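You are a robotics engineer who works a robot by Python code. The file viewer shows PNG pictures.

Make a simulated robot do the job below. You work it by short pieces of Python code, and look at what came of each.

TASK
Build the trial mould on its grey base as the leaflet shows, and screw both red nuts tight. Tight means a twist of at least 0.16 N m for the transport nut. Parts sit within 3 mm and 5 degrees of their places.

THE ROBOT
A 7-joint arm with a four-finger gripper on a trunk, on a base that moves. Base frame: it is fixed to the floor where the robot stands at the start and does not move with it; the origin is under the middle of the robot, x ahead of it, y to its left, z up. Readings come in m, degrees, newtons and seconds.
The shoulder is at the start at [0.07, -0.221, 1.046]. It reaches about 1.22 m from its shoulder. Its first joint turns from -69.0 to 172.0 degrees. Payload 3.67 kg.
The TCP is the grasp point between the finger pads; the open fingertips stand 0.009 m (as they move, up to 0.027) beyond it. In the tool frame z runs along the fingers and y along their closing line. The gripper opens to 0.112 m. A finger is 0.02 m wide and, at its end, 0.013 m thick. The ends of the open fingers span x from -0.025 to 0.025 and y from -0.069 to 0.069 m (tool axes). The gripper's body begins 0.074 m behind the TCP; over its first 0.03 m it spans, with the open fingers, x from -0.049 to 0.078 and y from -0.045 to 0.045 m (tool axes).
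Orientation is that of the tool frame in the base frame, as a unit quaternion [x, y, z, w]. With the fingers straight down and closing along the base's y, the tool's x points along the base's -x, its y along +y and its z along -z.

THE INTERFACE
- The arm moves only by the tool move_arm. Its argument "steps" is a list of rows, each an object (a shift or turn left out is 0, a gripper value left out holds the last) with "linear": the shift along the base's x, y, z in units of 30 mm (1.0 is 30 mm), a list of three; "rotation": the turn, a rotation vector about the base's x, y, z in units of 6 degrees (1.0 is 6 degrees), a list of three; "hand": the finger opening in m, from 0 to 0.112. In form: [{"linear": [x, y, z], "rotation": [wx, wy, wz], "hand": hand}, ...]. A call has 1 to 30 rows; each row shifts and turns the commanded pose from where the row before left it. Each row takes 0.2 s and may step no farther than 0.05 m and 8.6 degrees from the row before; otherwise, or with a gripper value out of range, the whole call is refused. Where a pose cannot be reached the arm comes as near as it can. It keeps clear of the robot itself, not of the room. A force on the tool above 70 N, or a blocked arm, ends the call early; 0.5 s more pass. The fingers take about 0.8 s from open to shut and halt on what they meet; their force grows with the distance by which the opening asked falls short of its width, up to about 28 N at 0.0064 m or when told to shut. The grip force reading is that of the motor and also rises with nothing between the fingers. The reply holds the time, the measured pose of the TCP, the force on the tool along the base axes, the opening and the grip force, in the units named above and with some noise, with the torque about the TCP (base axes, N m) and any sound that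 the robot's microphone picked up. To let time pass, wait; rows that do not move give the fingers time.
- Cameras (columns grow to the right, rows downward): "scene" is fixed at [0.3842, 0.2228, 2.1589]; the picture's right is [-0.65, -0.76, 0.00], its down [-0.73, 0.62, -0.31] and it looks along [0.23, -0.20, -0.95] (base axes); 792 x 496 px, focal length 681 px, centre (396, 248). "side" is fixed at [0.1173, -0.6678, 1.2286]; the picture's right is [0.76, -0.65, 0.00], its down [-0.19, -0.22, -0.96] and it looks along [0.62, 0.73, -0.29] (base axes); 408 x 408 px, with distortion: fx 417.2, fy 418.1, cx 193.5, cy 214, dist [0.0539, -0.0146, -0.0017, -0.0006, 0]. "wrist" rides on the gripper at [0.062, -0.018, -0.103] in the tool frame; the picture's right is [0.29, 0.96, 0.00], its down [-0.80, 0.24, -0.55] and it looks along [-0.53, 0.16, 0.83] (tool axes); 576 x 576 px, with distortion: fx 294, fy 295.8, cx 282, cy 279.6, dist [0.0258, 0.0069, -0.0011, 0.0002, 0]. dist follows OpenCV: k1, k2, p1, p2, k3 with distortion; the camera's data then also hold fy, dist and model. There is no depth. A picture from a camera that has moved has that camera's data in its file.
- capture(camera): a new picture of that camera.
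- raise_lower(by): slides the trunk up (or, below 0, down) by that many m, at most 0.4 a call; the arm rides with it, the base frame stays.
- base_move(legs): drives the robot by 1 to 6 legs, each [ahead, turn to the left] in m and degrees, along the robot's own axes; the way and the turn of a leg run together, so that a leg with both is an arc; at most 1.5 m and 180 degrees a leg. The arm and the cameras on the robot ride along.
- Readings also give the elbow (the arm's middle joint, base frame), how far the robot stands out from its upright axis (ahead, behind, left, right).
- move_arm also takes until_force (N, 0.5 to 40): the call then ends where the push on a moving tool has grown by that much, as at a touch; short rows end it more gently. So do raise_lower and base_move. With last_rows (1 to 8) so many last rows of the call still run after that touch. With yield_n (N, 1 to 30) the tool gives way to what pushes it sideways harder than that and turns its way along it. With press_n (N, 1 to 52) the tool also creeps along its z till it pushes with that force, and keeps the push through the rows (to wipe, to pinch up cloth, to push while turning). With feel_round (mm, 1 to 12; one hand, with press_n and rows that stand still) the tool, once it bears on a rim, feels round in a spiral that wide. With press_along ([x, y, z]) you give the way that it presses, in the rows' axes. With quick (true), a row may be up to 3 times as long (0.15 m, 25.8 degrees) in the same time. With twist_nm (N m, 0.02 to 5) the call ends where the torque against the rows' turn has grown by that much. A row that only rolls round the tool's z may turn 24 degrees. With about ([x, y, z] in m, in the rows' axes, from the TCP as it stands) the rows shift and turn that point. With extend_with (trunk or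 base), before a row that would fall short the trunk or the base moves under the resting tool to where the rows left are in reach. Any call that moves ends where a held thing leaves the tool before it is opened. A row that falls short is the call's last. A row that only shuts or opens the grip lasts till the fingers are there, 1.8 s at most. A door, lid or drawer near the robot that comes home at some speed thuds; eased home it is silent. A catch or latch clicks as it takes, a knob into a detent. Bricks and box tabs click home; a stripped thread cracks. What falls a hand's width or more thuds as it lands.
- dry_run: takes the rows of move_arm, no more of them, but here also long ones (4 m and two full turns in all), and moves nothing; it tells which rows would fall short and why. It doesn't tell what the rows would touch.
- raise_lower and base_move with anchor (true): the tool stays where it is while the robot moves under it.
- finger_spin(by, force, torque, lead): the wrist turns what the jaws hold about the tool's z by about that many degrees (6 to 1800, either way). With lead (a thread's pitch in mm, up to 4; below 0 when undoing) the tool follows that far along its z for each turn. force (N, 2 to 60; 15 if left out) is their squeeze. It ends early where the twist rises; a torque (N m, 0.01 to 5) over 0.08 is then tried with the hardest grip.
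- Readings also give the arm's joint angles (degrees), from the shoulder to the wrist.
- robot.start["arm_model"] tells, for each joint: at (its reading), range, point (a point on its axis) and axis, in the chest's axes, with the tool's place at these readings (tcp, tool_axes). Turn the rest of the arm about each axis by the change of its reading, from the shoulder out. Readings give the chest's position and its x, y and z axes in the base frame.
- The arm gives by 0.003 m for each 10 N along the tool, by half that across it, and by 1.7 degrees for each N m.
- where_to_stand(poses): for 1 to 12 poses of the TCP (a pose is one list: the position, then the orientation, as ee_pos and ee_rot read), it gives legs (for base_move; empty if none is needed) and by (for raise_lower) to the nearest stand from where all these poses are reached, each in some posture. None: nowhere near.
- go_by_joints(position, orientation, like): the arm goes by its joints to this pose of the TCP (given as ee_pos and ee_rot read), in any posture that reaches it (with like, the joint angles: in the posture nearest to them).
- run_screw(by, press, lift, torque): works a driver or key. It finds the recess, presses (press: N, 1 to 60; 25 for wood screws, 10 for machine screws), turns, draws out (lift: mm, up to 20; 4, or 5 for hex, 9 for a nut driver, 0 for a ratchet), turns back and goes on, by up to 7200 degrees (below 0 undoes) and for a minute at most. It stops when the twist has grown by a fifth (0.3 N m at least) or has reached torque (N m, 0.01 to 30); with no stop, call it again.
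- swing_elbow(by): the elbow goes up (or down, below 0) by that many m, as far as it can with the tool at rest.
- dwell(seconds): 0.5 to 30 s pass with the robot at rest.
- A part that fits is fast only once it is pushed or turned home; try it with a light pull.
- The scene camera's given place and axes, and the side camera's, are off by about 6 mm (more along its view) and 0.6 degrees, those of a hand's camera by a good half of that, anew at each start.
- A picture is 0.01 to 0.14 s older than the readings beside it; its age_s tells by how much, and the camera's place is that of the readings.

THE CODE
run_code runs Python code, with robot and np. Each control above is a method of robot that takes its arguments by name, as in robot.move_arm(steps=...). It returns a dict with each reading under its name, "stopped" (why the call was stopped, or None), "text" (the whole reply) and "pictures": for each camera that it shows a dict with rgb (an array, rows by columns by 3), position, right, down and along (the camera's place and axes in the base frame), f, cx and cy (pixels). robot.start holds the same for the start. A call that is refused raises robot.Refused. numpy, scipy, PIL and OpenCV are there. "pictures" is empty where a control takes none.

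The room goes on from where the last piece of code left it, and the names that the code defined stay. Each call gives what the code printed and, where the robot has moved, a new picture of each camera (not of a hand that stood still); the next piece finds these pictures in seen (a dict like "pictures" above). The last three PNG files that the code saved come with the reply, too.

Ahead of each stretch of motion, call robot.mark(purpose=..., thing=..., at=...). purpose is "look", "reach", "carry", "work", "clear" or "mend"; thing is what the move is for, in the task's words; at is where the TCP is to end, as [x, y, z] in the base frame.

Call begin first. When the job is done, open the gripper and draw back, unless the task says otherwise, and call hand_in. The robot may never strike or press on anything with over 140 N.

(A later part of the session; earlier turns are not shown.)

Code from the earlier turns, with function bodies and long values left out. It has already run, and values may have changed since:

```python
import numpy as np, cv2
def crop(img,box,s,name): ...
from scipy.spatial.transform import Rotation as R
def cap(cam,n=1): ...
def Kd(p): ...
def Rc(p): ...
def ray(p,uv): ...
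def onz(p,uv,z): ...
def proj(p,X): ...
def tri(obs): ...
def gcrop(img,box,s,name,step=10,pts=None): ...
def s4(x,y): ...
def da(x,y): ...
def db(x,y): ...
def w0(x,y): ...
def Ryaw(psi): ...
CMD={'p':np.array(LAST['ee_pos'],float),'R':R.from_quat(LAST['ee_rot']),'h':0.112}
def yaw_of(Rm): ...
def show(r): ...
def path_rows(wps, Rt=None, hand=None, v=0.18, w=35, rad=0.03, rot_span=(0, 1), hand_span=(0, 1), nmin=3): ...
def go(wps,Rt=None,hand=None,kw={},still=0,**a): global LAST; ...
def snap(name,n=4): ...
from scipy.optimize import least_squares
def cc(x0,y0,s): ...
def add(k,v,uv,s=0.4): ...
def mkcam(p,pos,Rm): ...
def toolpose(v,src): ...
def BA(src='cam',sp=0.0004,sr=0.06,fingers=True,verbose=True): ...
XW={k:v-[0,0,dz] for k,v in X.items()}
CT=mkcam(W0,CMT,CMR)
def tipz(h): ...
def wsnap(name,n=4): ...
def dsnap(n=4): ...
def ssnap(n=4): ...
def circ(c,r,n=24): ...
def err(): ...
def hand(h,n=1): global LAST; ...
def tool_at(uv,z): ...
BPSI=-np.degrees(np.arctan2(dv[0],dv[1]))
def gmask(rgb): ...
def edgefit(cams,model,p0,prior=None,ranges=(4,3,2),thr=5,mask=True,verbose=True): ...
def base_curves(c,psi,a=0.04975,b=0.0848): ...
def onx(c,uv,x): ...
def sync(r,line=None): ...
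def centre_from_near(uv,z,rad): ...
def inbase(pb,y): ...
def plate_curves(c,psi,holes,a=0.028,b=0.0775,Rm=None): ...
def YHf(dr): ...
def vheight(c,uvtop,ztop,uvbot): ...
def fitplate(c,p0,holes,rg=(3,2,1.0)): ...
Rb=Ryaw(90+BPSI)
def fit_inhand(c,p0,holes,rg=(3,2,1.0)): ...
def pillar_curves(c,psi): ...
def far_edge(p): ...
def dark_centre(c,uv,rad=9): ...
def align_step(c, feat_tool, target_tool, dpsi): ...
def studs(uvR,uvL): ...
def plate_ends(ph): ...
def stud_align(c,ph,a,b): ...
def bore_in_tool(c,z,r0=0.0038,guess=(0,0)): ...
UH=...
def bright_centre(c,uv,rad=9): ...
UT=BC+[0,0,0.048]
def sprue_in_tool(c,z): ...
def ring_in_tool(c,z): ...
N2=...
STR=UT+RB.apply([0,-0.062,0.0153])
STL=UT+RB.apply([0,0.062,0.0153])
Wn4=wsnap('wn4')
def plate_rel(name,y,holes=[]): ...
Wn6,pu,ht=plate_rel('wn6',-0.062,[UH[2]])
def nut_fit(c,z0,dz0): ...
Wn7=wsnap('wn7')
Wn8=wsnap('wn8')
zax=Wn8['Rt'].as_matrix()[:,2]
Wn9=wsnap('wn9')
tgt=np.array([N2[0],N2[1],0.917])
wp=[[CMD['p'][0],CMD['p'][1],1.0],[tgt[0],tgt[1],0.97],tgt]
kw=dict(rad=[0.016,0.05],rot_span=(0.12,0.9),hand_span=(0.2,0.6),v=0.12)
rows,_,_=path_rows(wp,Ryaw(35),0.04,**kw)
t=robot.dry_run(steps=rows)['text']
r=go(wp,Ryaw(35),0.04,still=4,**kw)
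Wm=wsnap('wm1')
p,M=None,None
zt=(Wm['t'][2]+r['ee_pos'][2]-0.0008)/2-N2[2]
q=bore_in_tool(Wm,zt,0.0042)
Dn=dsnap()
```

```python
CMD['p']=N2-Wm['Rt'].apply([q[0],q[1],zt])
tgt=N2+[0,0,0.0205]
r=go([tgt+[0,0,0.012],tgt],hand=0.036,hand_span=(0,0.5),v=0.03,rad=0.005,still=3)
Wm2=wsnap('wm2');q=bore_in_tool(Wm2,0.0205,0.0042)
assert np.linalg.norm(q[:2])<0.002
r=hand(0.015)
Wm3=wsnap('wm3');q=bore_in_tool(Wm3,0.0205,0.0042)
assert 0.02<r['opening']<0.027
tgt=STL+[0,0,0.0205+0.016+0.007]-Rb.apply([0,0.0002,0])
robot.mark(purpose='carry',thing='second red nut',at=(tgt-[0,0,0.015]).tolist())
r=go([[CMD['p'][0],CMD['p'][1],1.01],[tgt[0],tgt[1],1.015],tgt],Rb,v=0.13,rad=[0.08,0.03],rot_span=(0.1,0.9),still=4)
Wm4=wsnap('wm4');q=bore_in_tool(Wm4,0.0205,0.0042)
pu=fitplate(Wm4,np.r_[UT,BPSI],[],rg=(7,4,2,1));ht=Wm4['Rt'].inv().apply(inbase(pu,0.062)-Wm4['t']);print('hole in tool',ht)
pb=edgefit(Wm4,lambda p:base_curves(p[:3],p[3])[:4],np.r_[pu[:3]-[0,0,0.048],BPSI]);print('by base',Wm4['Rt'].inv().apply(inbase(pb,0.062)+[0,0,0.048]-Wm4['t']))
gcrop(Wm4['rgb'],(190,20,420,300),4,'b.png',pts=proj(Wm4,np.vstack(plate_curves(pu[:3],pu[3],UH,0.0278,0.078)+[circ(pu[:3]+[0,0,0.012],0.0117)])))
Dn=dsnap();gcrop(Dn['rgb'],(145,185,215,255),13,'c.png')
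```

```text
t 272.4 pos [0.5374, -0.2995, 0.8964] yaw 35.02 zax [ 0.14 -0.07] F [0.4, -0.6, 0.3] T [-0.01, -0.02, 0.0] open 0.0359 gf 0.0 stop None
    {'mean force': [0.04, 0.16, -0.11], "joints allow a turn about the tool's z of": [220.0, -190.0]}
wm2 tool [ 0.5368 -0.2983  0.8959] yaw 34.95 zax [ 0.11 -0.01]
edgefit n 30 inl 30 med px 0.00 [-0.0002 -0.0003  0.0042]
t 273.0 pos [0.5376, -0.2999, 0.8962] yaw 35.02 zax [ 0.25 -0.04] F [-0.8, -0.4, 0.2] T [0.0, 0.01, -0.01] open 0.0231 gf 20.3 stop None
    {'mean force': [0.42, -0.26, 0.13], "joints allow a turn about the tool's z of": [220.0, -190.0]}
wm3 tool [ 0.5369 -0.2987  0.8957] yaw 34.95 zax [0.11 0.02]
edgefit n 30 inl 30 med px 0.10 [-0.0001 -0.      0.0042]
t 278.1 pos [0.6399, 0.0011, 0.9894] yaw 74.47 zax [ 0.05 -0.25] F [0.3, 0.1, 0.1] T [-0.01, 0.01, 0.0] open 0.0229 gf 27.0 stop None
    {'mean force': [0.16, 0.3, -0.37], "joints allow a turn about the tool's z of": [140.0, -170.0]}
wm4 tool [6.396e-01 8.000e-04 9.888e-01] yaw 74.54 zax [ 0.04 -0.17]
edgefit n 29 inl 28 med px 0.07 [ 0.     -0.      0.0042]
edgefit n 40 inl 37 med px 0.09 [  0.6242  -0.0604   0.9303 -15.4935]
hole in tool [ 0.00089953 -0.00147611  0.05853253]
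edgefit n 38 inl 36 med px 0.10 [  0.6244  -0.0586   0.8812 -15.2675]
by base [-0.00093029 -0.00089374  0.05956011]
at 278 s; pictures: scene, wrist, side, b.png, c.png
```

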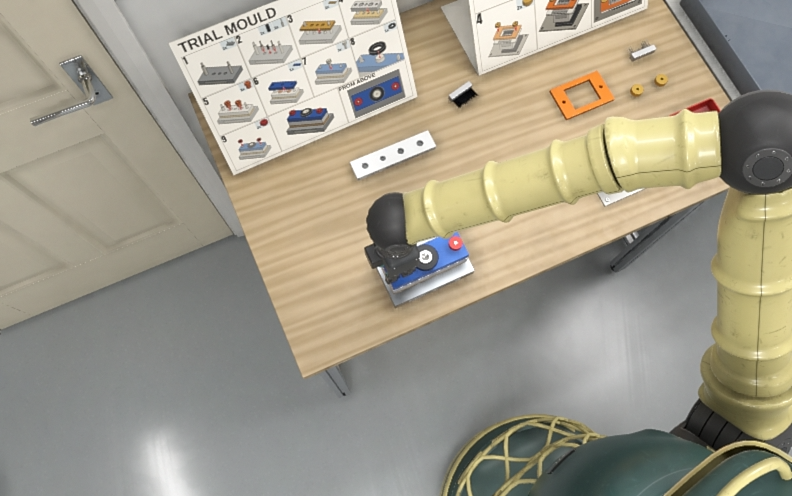

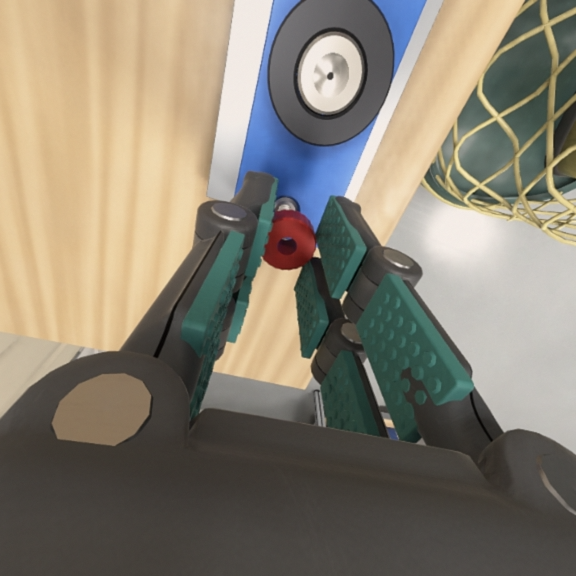

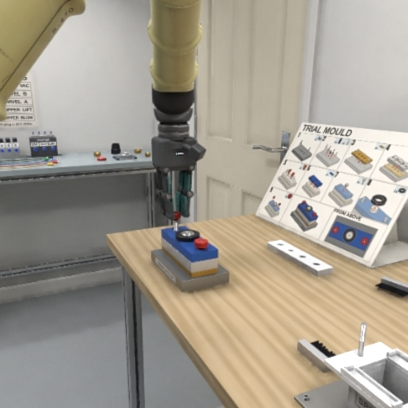

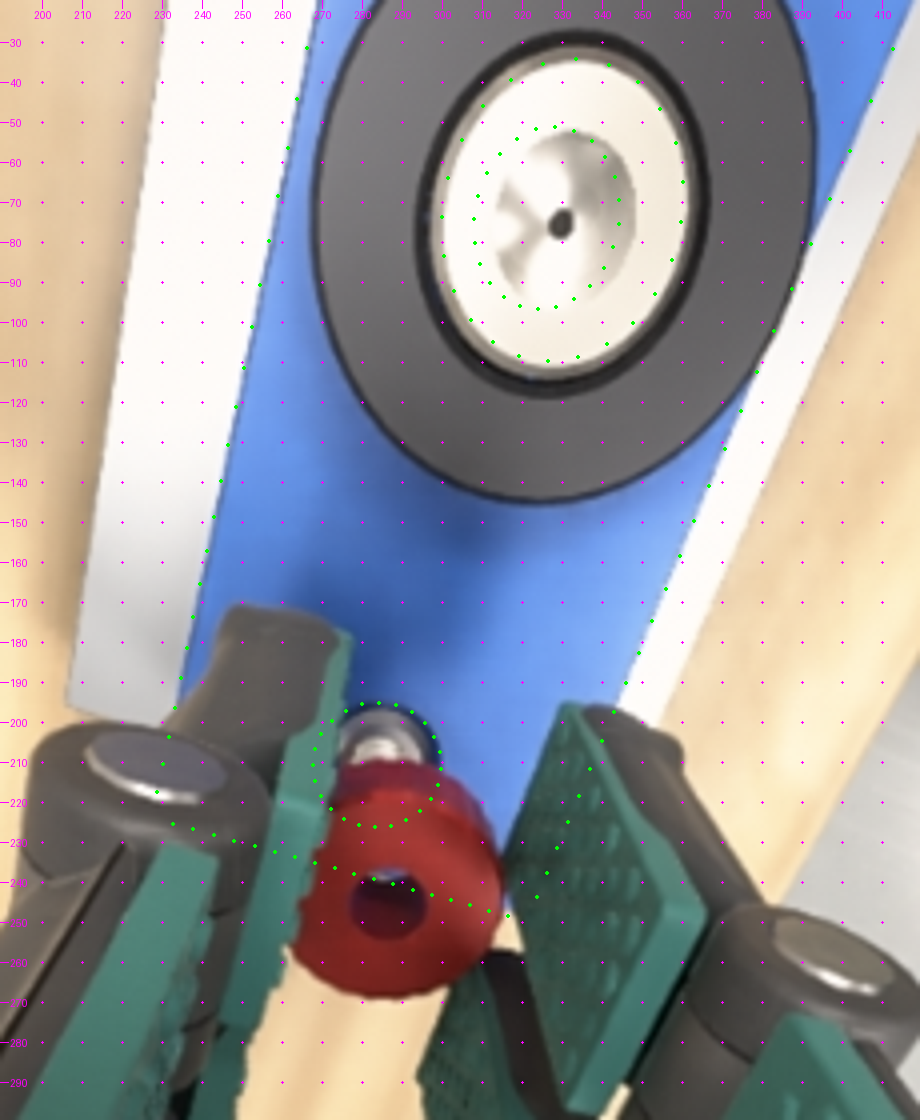

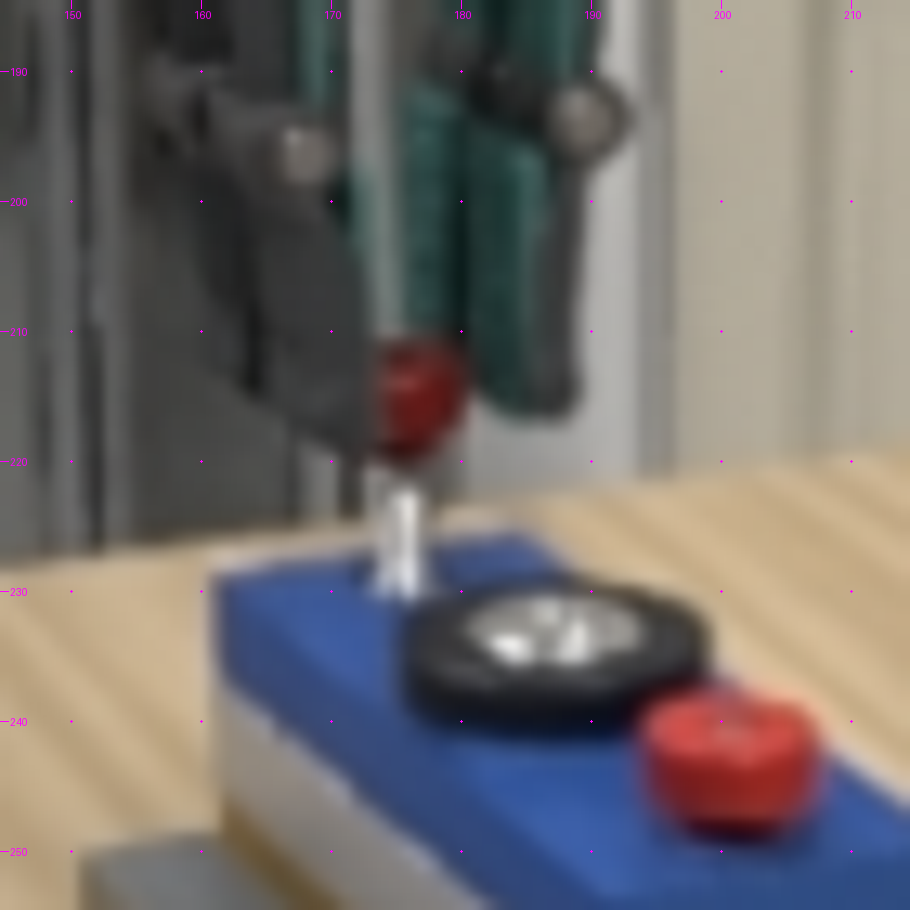

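```python
def m2(p): return plate_curves(p[:3],p[3],[UH[2]],0.0278,0.078)+[circ(p[:3]+[0,0,0.012],0.0119,30)]
pu=edgefit(Wm4,m2,pu,ranges=(3,2,1));ht=Wm4['Rt'].inv().apply(inbase(pu,0.062)-Wm4['t']);print('hole in tool',ht)
hb2=Wm4['Rt'].inv().apply(inbase(pb,0.062)+[0,0,0.048]-Wm4['t'])
st=np.array([0.7*ht[0]+0.3*hb2[0],(ht[1]+hb2[1])/2,0.044]);print(st)
d=align_step(Wm4,[0,0,0.0365],st,0);print(d);assert np.linalg.norm(d)<0.002
CMD['p']=STL-Wm4['Rt'].apply(st);p0=CMD['p'].copy()
r=go([p0+d+[0,0,-0.002],p0+d+[0,0,-0.02]],v=0.008,rad=0.001,kw=dict(until_force=3.5),still=2)
Wm5=wsnap('wm5');pu=edgefit(Wm5,m2,np.r_[UT,BPSI],ranges=(6,3,2,1));ht=Wm5['Rt'].inv().apply(inbase(pu,0.062)-Wm5['t']);print('hole in tool',ht)
gcrop(Wm5['rgb'],(230,180,350,300),8,'a.png')
gcrop(dsnap()['rgb'],(145,185,215,255),13,'c.png')
```

```text
edgefit n 66 inl 54 med px 0.17 [  0.6242  -0.0604   0.9303 -15.4866]
hole in tool [ 0.00087471 -0.00143633  0.0585173 ]
[ 0.00033321 -0.00116503  0.044     ]
[ 0.00103863 -0.00065444  0.        ]
t 281.5 pos [0.6406, -0.0005, 0.9732] yaw 74.47 zax [ 0.05 -0.25] F [-2.0, -0.5, 0.2] T [0.05, 0.01, 0.02] open 0.0229 gf 27.0 stop stopped in row 14: the force on the tool changed by as much as was asked; the commanded pose now lies on the row's line, as far along as the tool got
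    {"joints allow a turn about the tool's z of": [140.0, -170.0], 'stopped in row 14': "the force on the tool changed by as much as was asked; the commanded pose now lies on the row's line, as far along as the tool got"}
wm5 tool [6.391e-01 7.000e-04 9.729e-01] yaw 74.45 zax [-0.03 -0.2 ]
edgefit n 52 inl 40 med px 0.15 [  0.6229  -0.0588   0.9307 -15.592 ]
hole in tool [-0.00045686 -0.00034083  0.04220957]
at 281 s; pictures: scene, wrist, side, a.png, c.png
```

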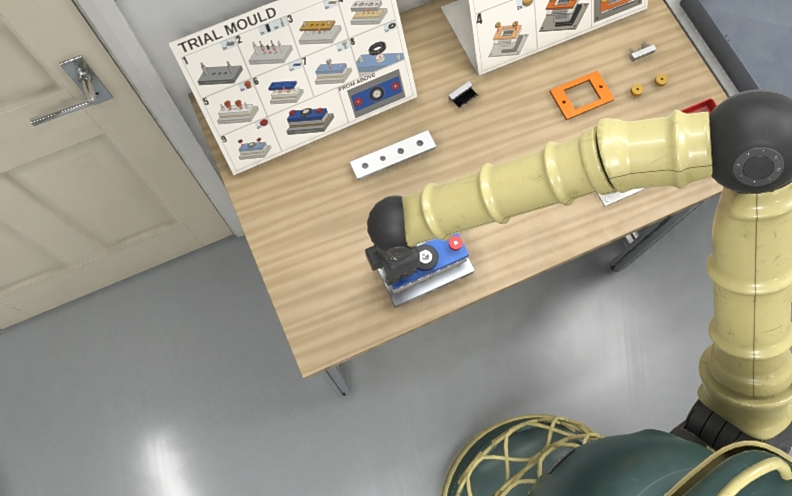

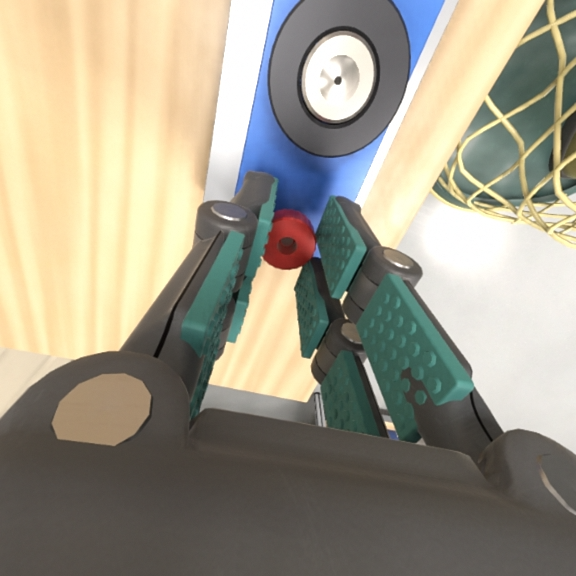

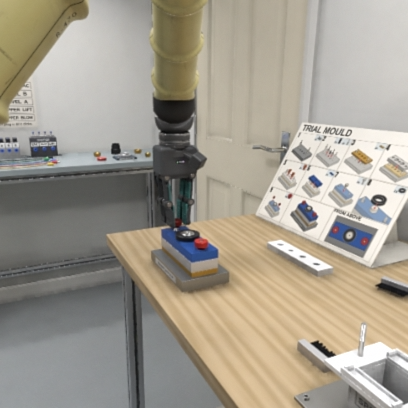

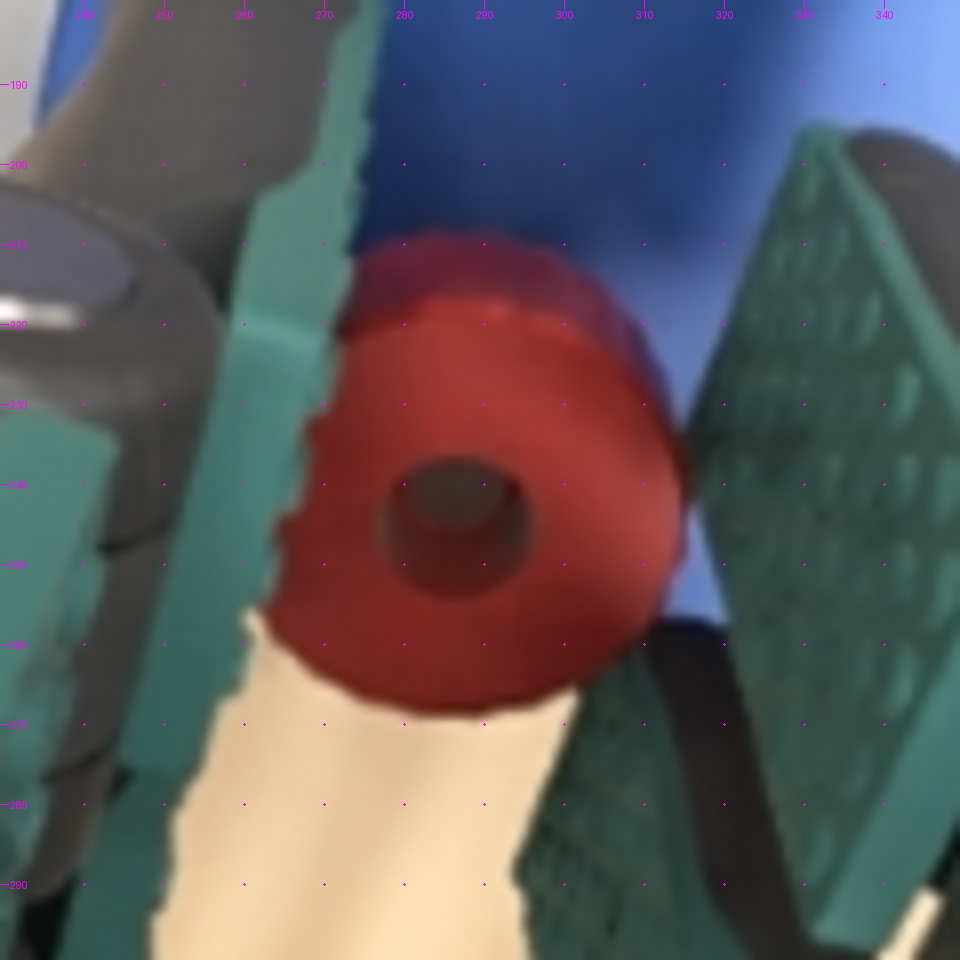

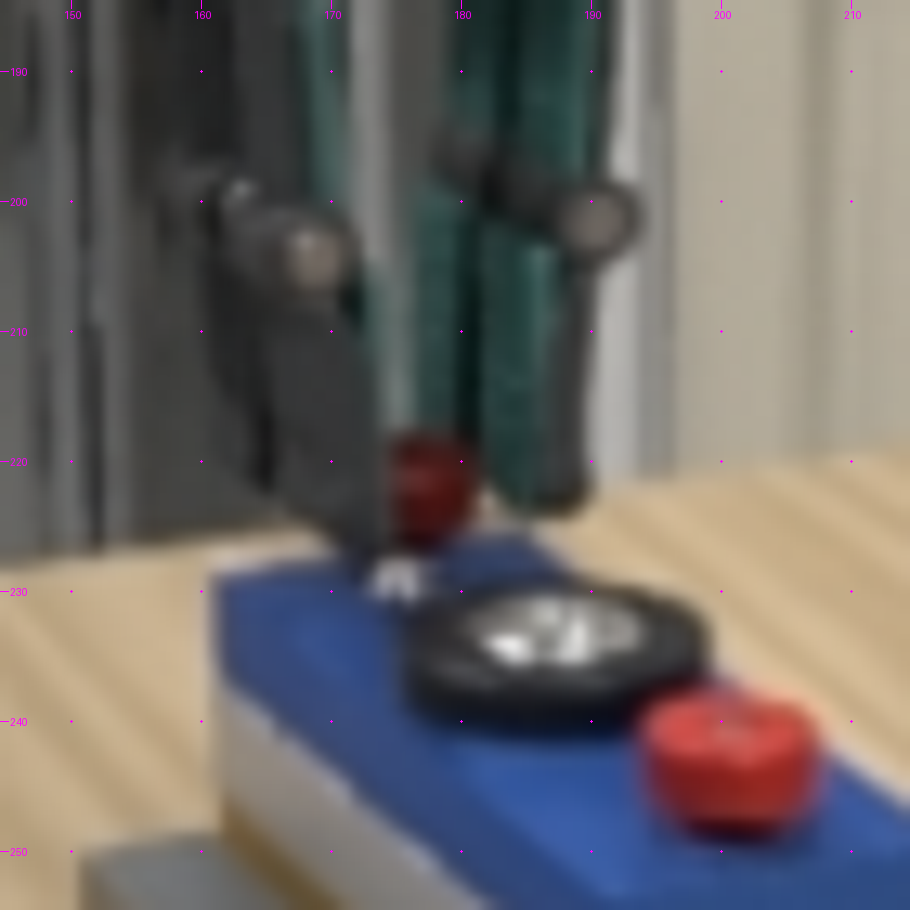

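```python
robot.mark(purpose='work',thing='second red nut',at=[STL[0],STL[1],0.968])
r=robot.finger_spin(by=1080,force=15,torque=0.25,lead=0.7);LAST=r;show(r)
Wm6=wsnap('wm6');p,M=nut_fit(Wm6,0.0205,0.002)
pu=edgefit(Wm6,m2,np.r_[UT,BPSI],ranges=(6,3,2,1));ht=Wm6['Rt'].inv().apply(inbase(pu,0.062)-Wm6['t']);print('hole in tool',ht)
gcrop(Wm6['rgb'],(230,180,350,300),8,'a.png',pts=M)
Dn=dsnap();gcrop(Dn['rgb'],(145,185,215,255),13,'c.png',pts=proj(Dn,[STL+[0,0,z] for z in (-0.0153,0,0.002,0.004,0.006)]))
```

```text
t 331.4 pos [0.6409, 0.0015, 0.9683] yaw 72.85 zax [-0.71 -0.38] F [0.6, 0.3, -0.8] T [0.0, -0.02, 0.0] open 0.0354 gf 0.1 stop None
    {'mean force': [0.31, -0.23, -0.6], 'fingers rolled': 1080.0, 'strokes': 8}
wm6 tool [0.641  0.0023 0.967 ] yaw 73.05 zax [-0.66 -0.48]
edgefit n 90 inl 85 med px 0.15 [0.0007 0.     0.0195 0.0021 0.0115]
edgefit n 54 inl 41 med px 0.26 [  0.6245  -0.0582   0.9304 -15.4047]
hole in tool [ 0.00033868 -0.00053776  0.03661287]
at 331 s; pictures: scene, wrist, side, a.png, c.png
```

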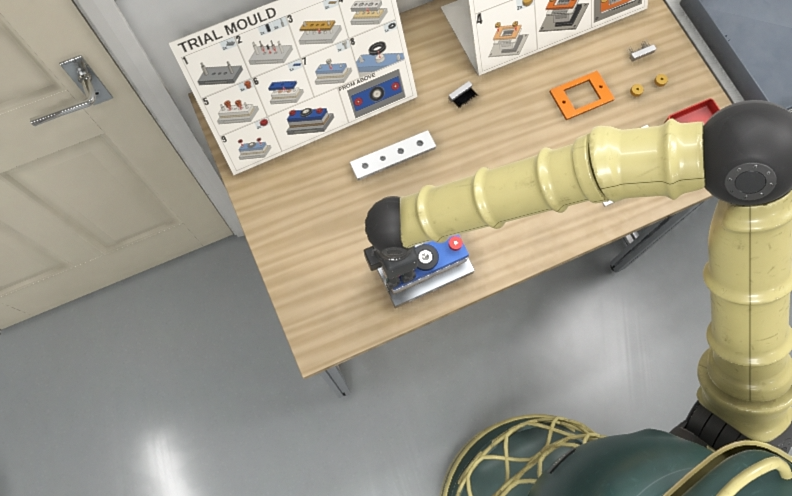

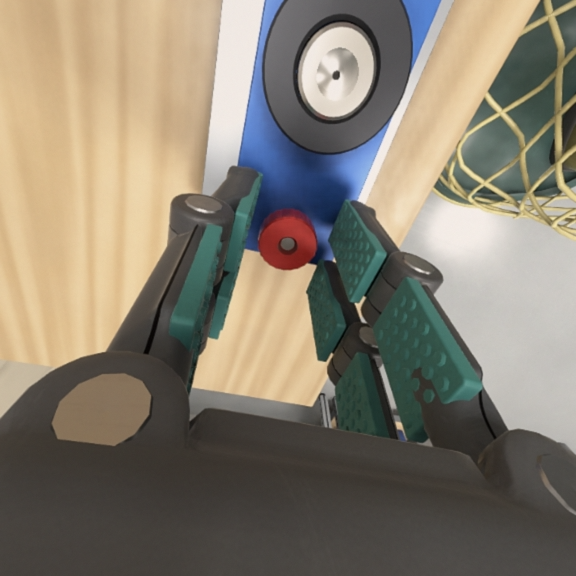

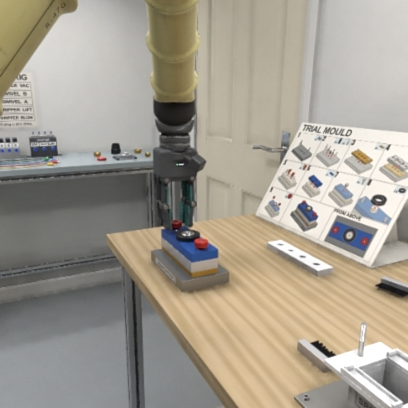

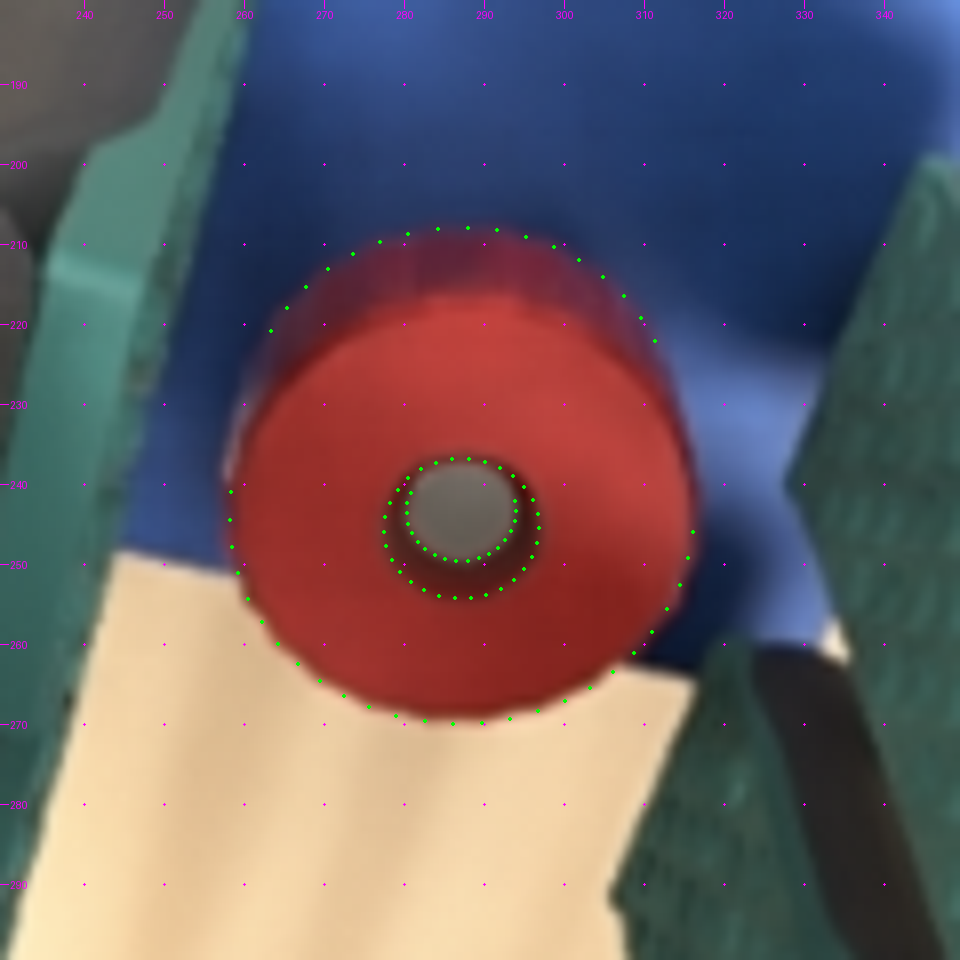

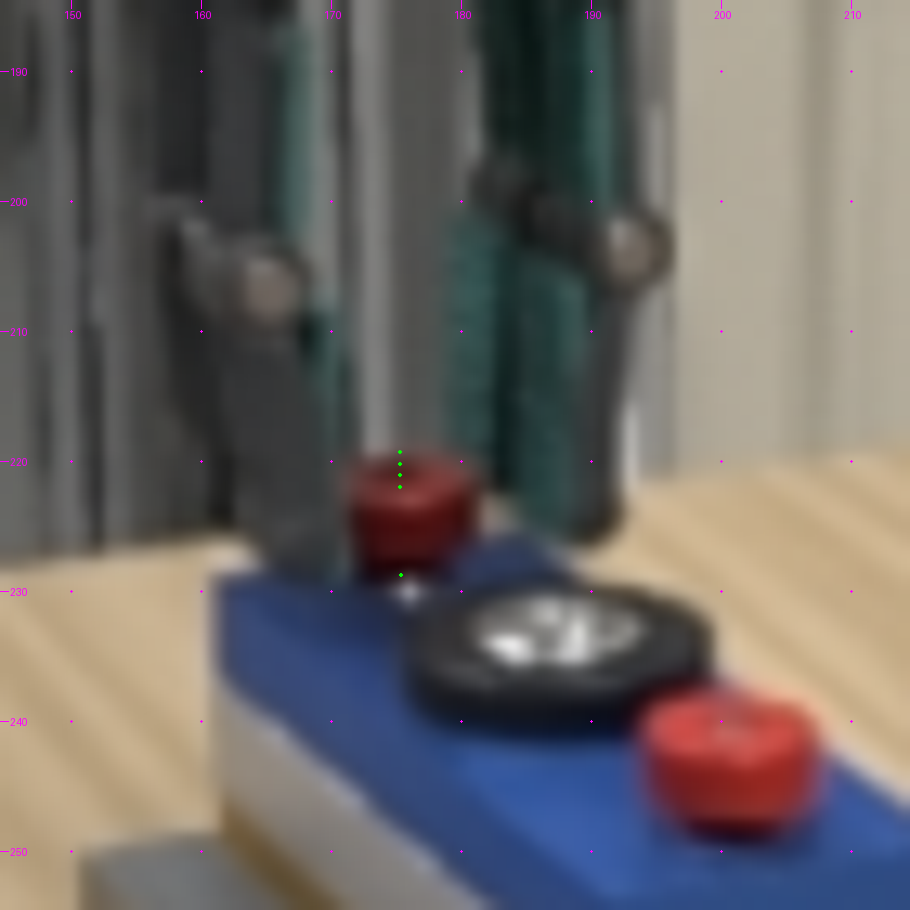

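```python
CMD['R']=Wm6['Rt'];CMD['p']=STL-[0,0,0.0153]-Wm6['Rt'].apply([0.0007,-0.0002,0.0368]);CMD['h']=0.0354
r=go([STL+[0,0,-0.0153+0.0392]],Ryaw(73.5),v=0.01,still=2)
Wm7=wsnap('wm7');p,M=nut_fit(Wm7,0.0214,0.002)
assert np.linalg.norm(p[:2])<0.002
r=robot.finger_spin(by=900,force=15,torque=0.25,lead=0.6);LAST=r;print(r['text']);show(r)
Wm8=wsnap('wm8');p,M=nut_fit(Wm8,0.0205,0.0005)
gcrop(Wm8['rgb'],(230,180,350,300),8,'a.png',pts=M)
Dn=dsnap();gcrop(Dn['rgb'],(140,195,235,295),10,'c.png',pts=proj(Dn,[XW[k] for k in ['bFR','bNR','bNL']]))
```

```text
t 332.4 pos [0.6412, -0.0003, 0.97] yaw 73.42 zax [-0.32  0.05] F [0.1, -0.3, -0.1] T [-0.02, 0.05, 0.0] open 0.0354 gf 0.1 stop None
    {'mean force': [-0.28, -0.16, 0.28], "joints allow a turn about the tool's z of": [120.0, -170.0]}
wm7 tool [6.405e-01 9.000e-04 9.702e-01] yaw 73.50 zax [-0.31 -0.01]
edgefit n 90 inl 82 med px 0.17 [-0.0002 -0.0003  0.0211  0.002   0.0113]
time_s: 356.4
ee_pos: [0.6408, -0.0009, 0.9683]
ee_rot: [0.938, -0.345, -0.008, -0.002]
ft_force: [-0.6, 0.2, 0.9]
mean force: [-0.32, 0.49, 0.07]
wrist_torque: [0.0, -0.03, -0.01]
opening: 0.0354
gripper_force: 0.0
joint angles: [134.6, 22.3, 52.4, 110.7, -52.9, -63.9, -74.3]
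elbow: [0.4383, -0.391, 1.3799]
trunk travel left (down, up): [-0.5, 0.34]
robot x, y, heading: [0.0016, 0.0029, -0.1]
stands out: [0.725, 0.28, 0.3, 0.482]
chest position: [0.0, -0.0005, 1.052]
chest axes: [[1.0, 0.0, -0.0002], [0.0, 1.0, 0.0003], [0.0002, -0.0003, 1.0]]
fingers rolled: 347.0
strokes: 5
stopped: the twist at the wrist rose to the torque asked for
t 356.4 pos [0.6408, -0.0009, 0.9683] yaw 139.61 zax [-0.78  0.53] F [-0.6, 0.2, 0.9] T [0.0, -0.03, -0.01] open 0.0354 gf 0.0 stop the twist at the wrist rose to the torque asked for
    {'mean force': [-0.32, 0.49, 0.07], 'fingers rolled': 347.0, 'strokes': 5}
wm8 tool [6.404e-01 1.000e-04 9.690e-01] yaw 139.65 zax [-0.75  0.49]
edgefit n 85 inl 74 med px 0.21 [-0.0025  0.0005  0.0248  0.0009  0.0137]
at 356 s; pictures: scene, wrist, side, a.png, c.png
```

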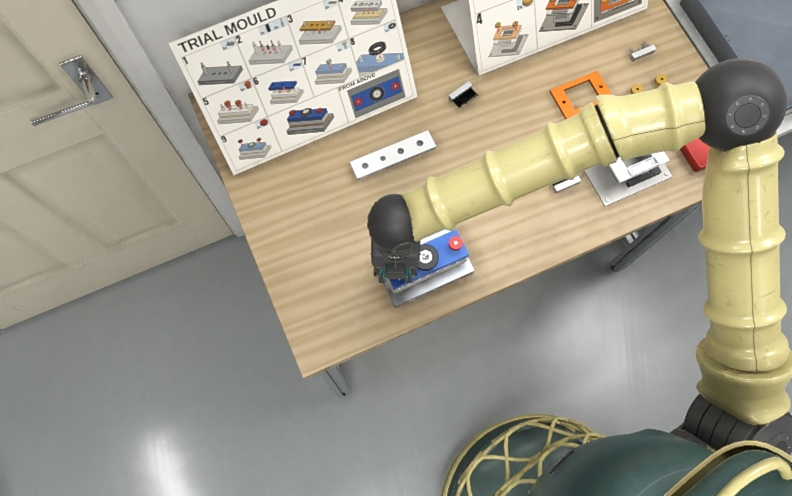

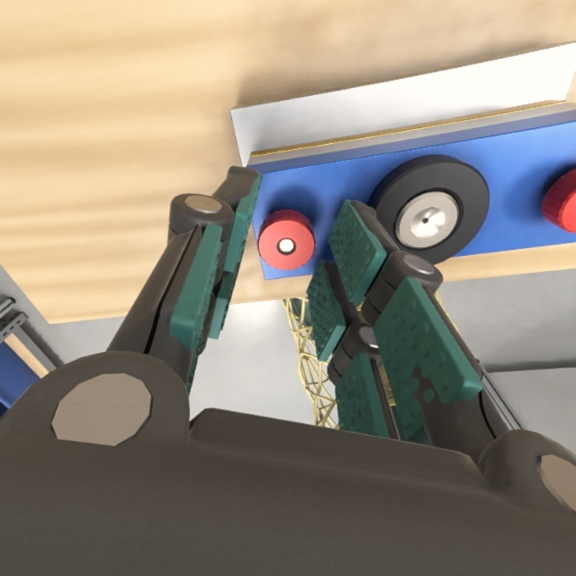

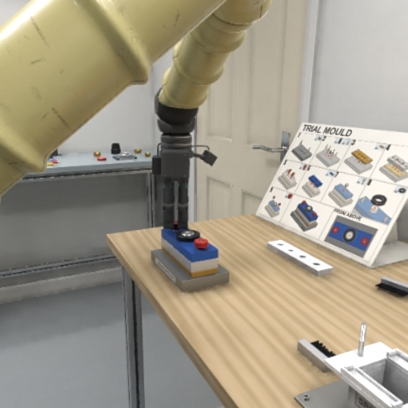

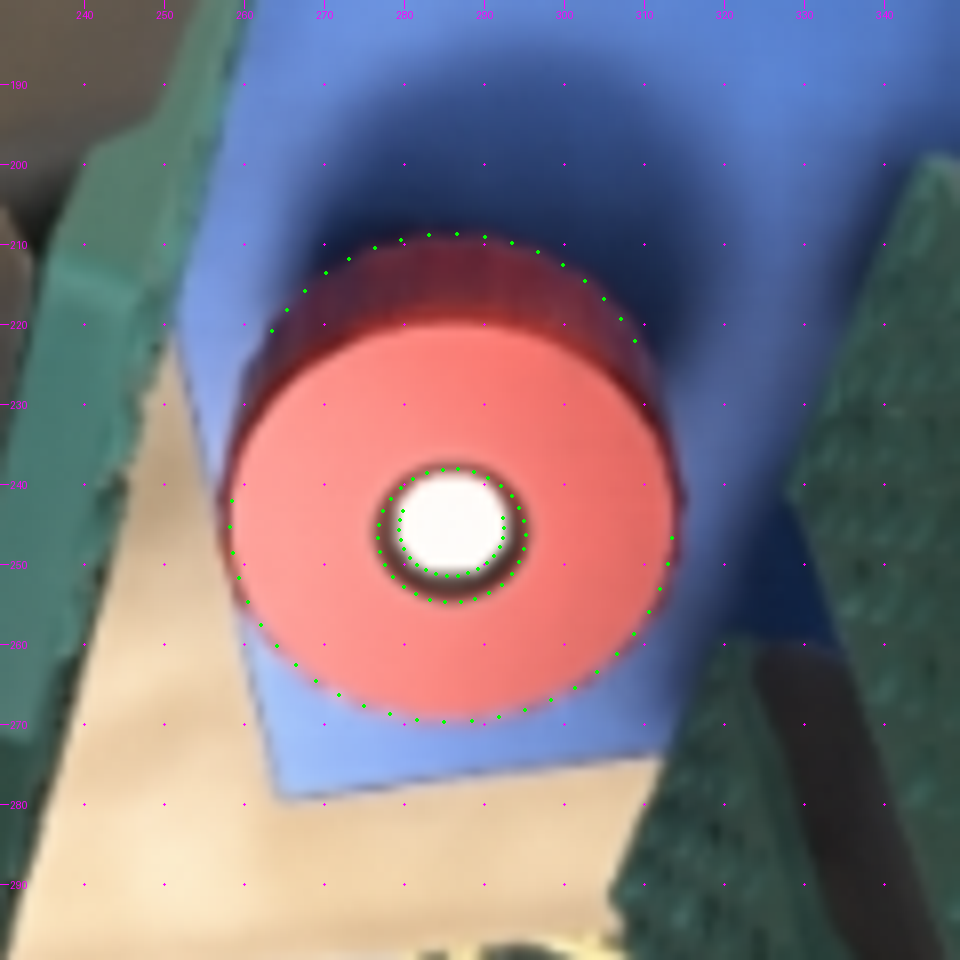

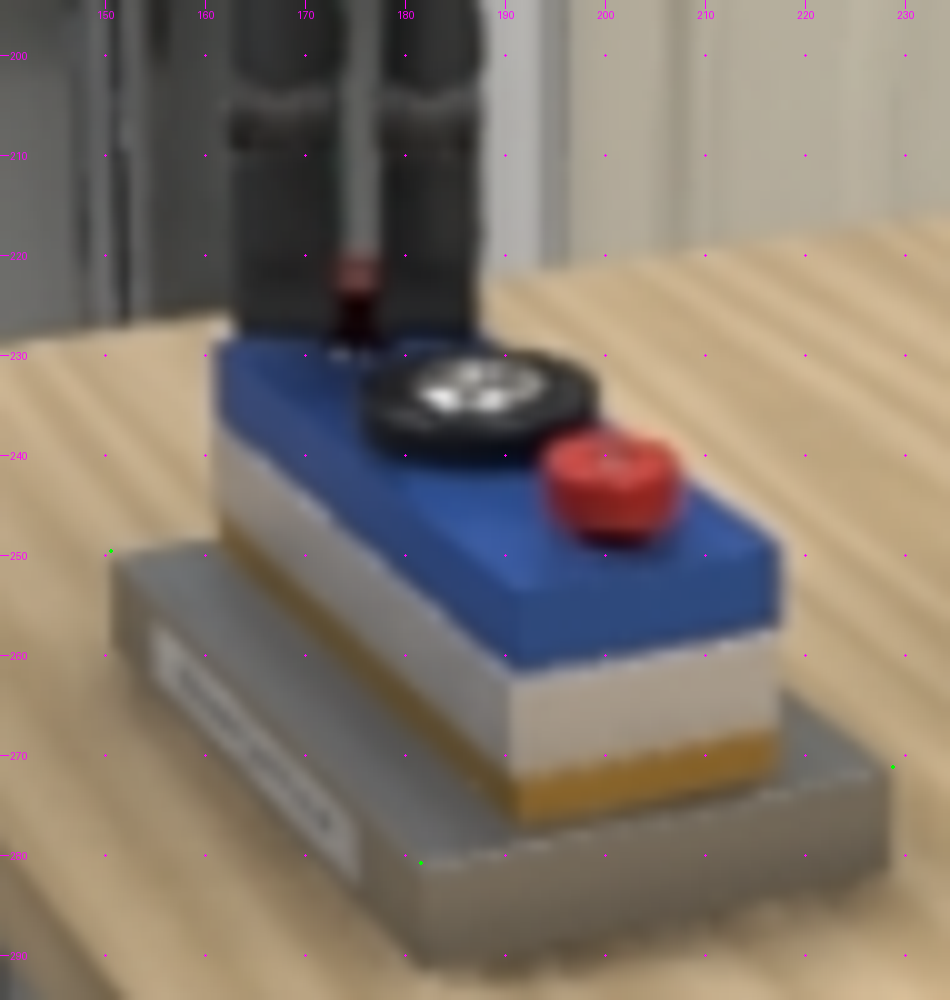

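```python
CMD['R']=Wm8['Rt'];CMD['p']=Wm8['t'].copy();CMD['h']=0.0354
r=hand(0.0,3)
zax=Wm8['Rt'].as_matrix()[:,2]
r=robot.move_arm(steps=[{'rotation':(zax*0.3/6).tolist()}]*25,twist_nm=0.22);LAST=r;show(r)
Wm9=wsnap('wm9')
```

```text
t 357.4 pos [0.6405, -0.0005, 0.9682] yaw 140.01 zax [-0.78  0.53] F [0.6, -0.7, -0.2] T [0.01, -0.02, 0.0] open 0.0232 gf 27.7 stop None
    {'mean force': [1.06, 0.3, 0.35], "joints allow a turn about the tool's z of": [210.0, -110.0]}
t 359.0 pos [0.6406, -0.0006, 0.9682] yaw 139.40 zax [-0.78  0.53] F [-0.4, 1.7, 0.8] T [0.03, 0.0, -0.01] open 0.0232 gf 28.0 stop stopped in row 4: the torque grew by the amount asked; the commanded pose is now the measured one
    {"joints allow a turn about the tool's z of": [210.0, -110.0], 'stopped in row 4': 'the torque grew by the amount asked; the commanded pose is now the measured one'}
wm9 tool [6.399e-01 9.000e-04 9.675e-01] yaw 139.43 zax [-0.83  0.48]
at 359 s; pictures: scene, wrist, side
```

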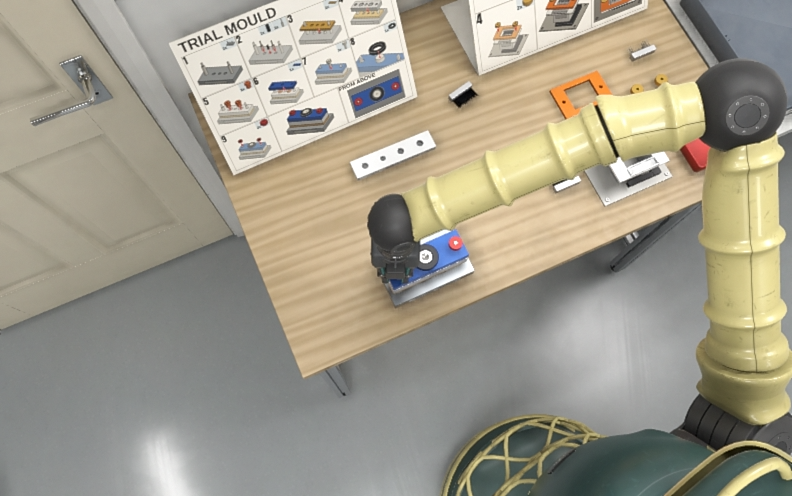

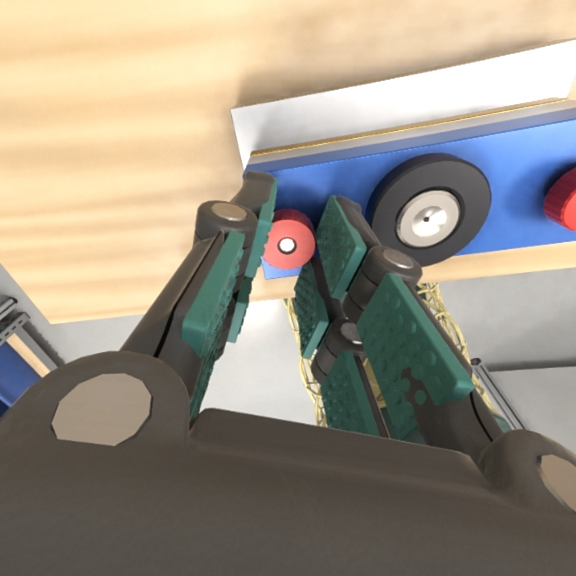

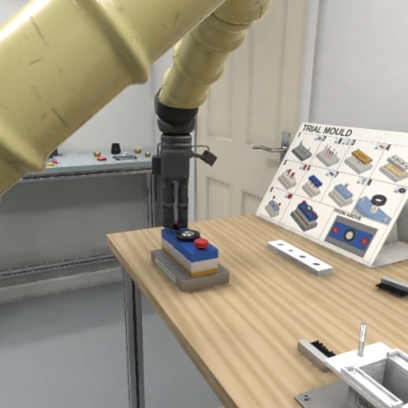

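```python
def vdepth(uvt,z,uvb):
    B=tool_at(uvt,z);return least_squares(lambda h:(proj(CT,B+[0,0,h[0]])[0]-uvb)[1],[0.01]).x[0]
f=cc(230,170,8);print('nut bore length',vdepth(f(473,517),0.0425,f(473,420)))
f=cc(190,120,4.5);print('nut bore length',vdepth(f(438,608),0.0203,f(438,541)))
im=np.hstack([Wn4['rgb'][225:265,266:306],Wm4['rgb'][225:265,266:306],Wn8['rgb'][225:265,266:306],Wm9['rgb'][225:265,266:306]])
gcrop(im,(0,0,160,40),9,'a.png',step=5)
gcrop(Wm9['rgb'],(220,30,576,290),4,'b.png',step=50)
Dn=dsnap(8);gcrop(Dn['rgb'],(155,212,220,267),18,'c.png',pts=proj(Dn,[S+[0,0,z] for S in (STL,STR) for z in (-0.0153,0.0007)]))
```

```text
nut bore length 0.015501719230673597
nut bore length 0.0148162966118009
at 359 s; pictures: a.png, b.png, c.png
```

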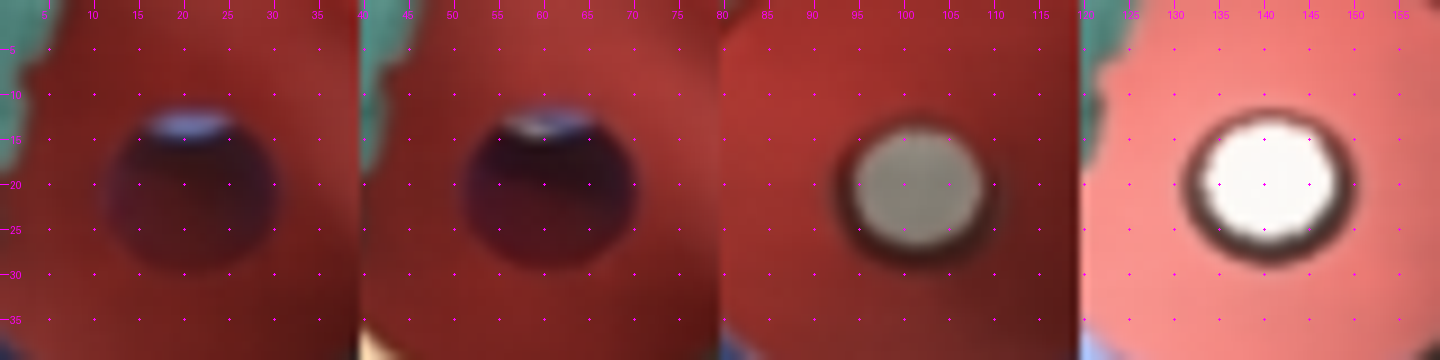

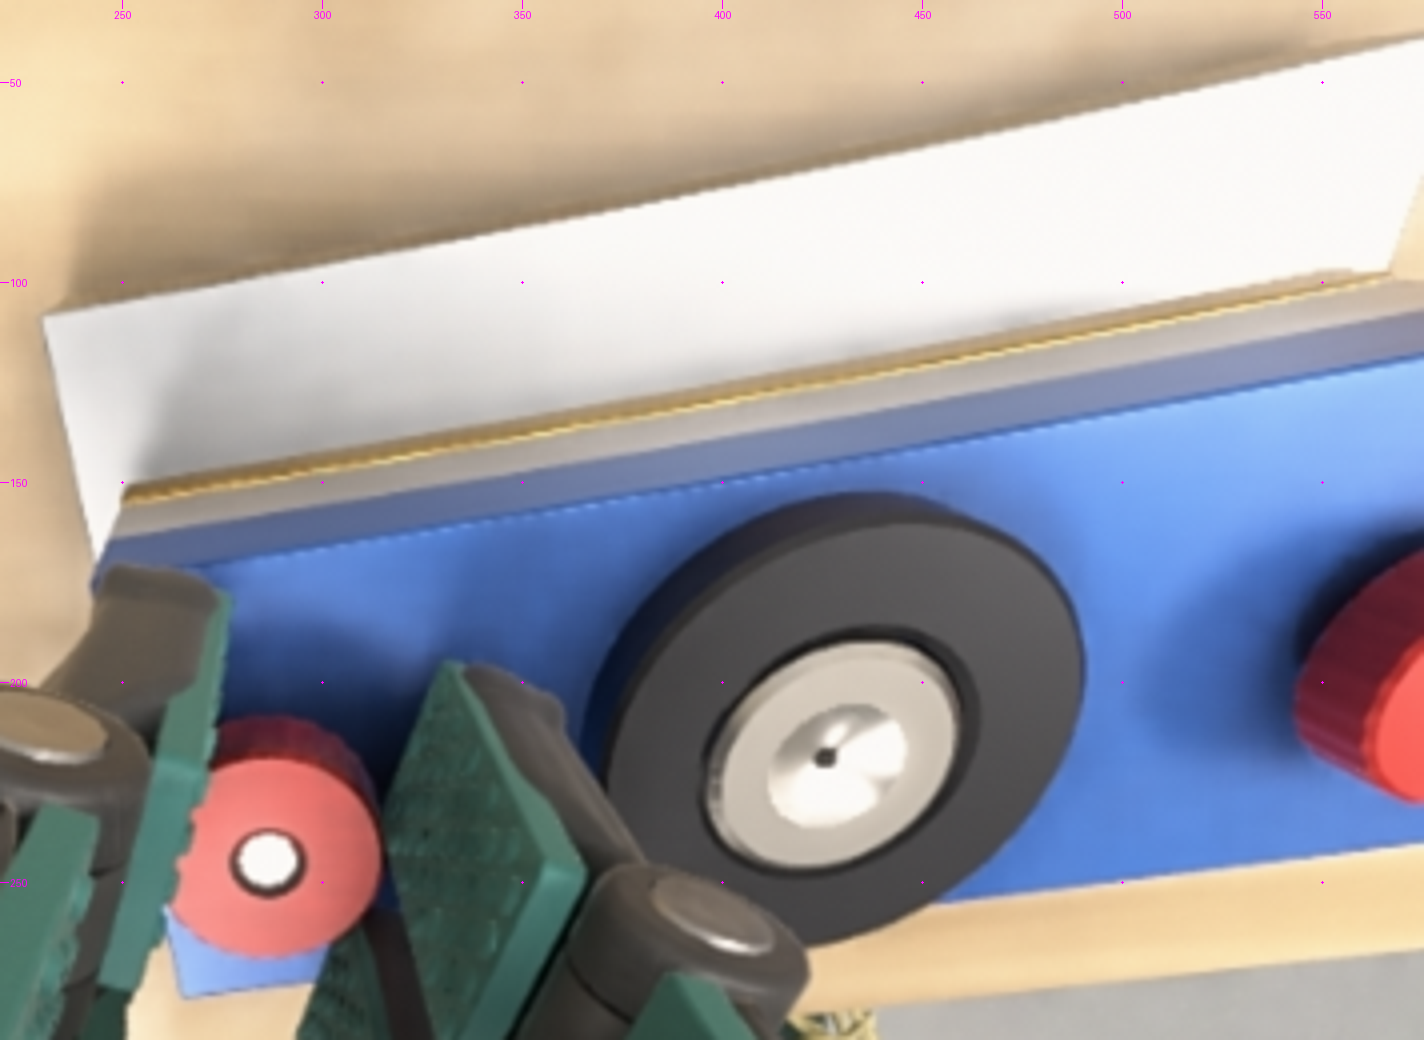

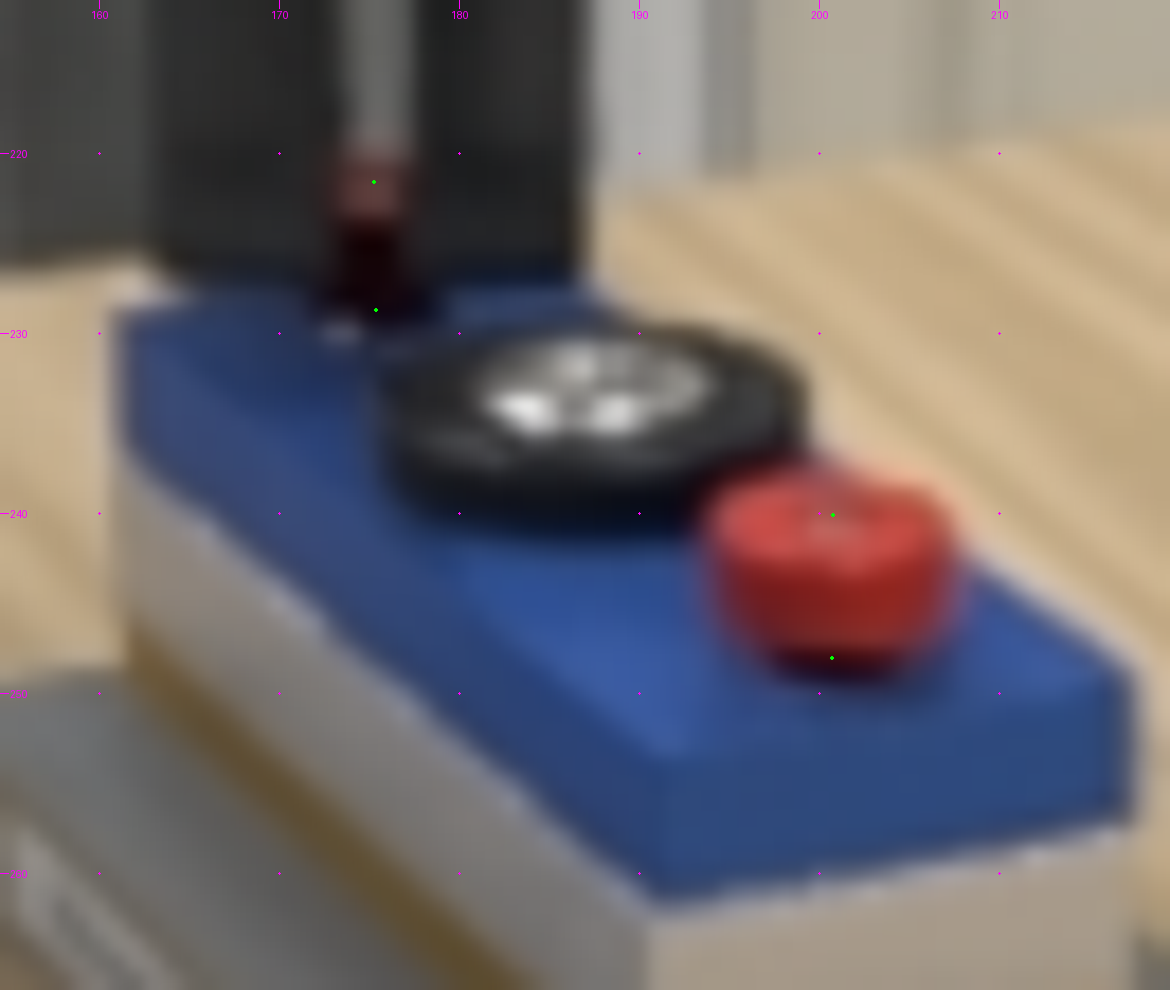

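```python
tot=0
for i in range(8):
    st=0.6 if i==0 else 0.25
    r=robot.move_arm(steps=[{'rotation':(zax*st/6).tolist()}]);LAST=r;tot+=st
    print(round(tot,2),r['wrist_torque'],r['ft_force'],r['joint angles'][6],round(yaw_of(R.from_quat(r['ee_rot'])),2),{k:v for k,v in r.items() if 'sound' in k})
    if r['wrist_torque'][2]>0.29: break
```

```text
0.6 [0.02, 0.0, 0.13] [-1.0, 1.1, 1.3] -74.0 139.14 {}
0.85 [0.03, -0.02, 0.14] [-1.0, 1.1, -0.3] -74.0 139.14 {}
1.1 [-0.03, 0.02, 0.23] [-0.6, 1.1, 0.7] -73.9 139.14 {}
1.35 [0.02, -0.03, 0.29] [0.3, 1.5, 0.3] -73.4 138.63 {}
1.6 [0.0, 0.0, 0.28] [-0.3, 0.9, -0.1] -73.4 138.53 {}
1.85 [-0.02, -0.01, 0.22] [0.6, 2.0, 0.6] -73.3 138.53 {}
2.1 [0.0, 0.01, 0.29] [-0.6, 1.1, 1.0] -72.9 138.06 {}
2.35 [-0.02, 0.0, 0.29] [-1.3, -0.1, 0.8] -72.9 138.06 {}
at 362 s; pictures: scene, wrist, side
```

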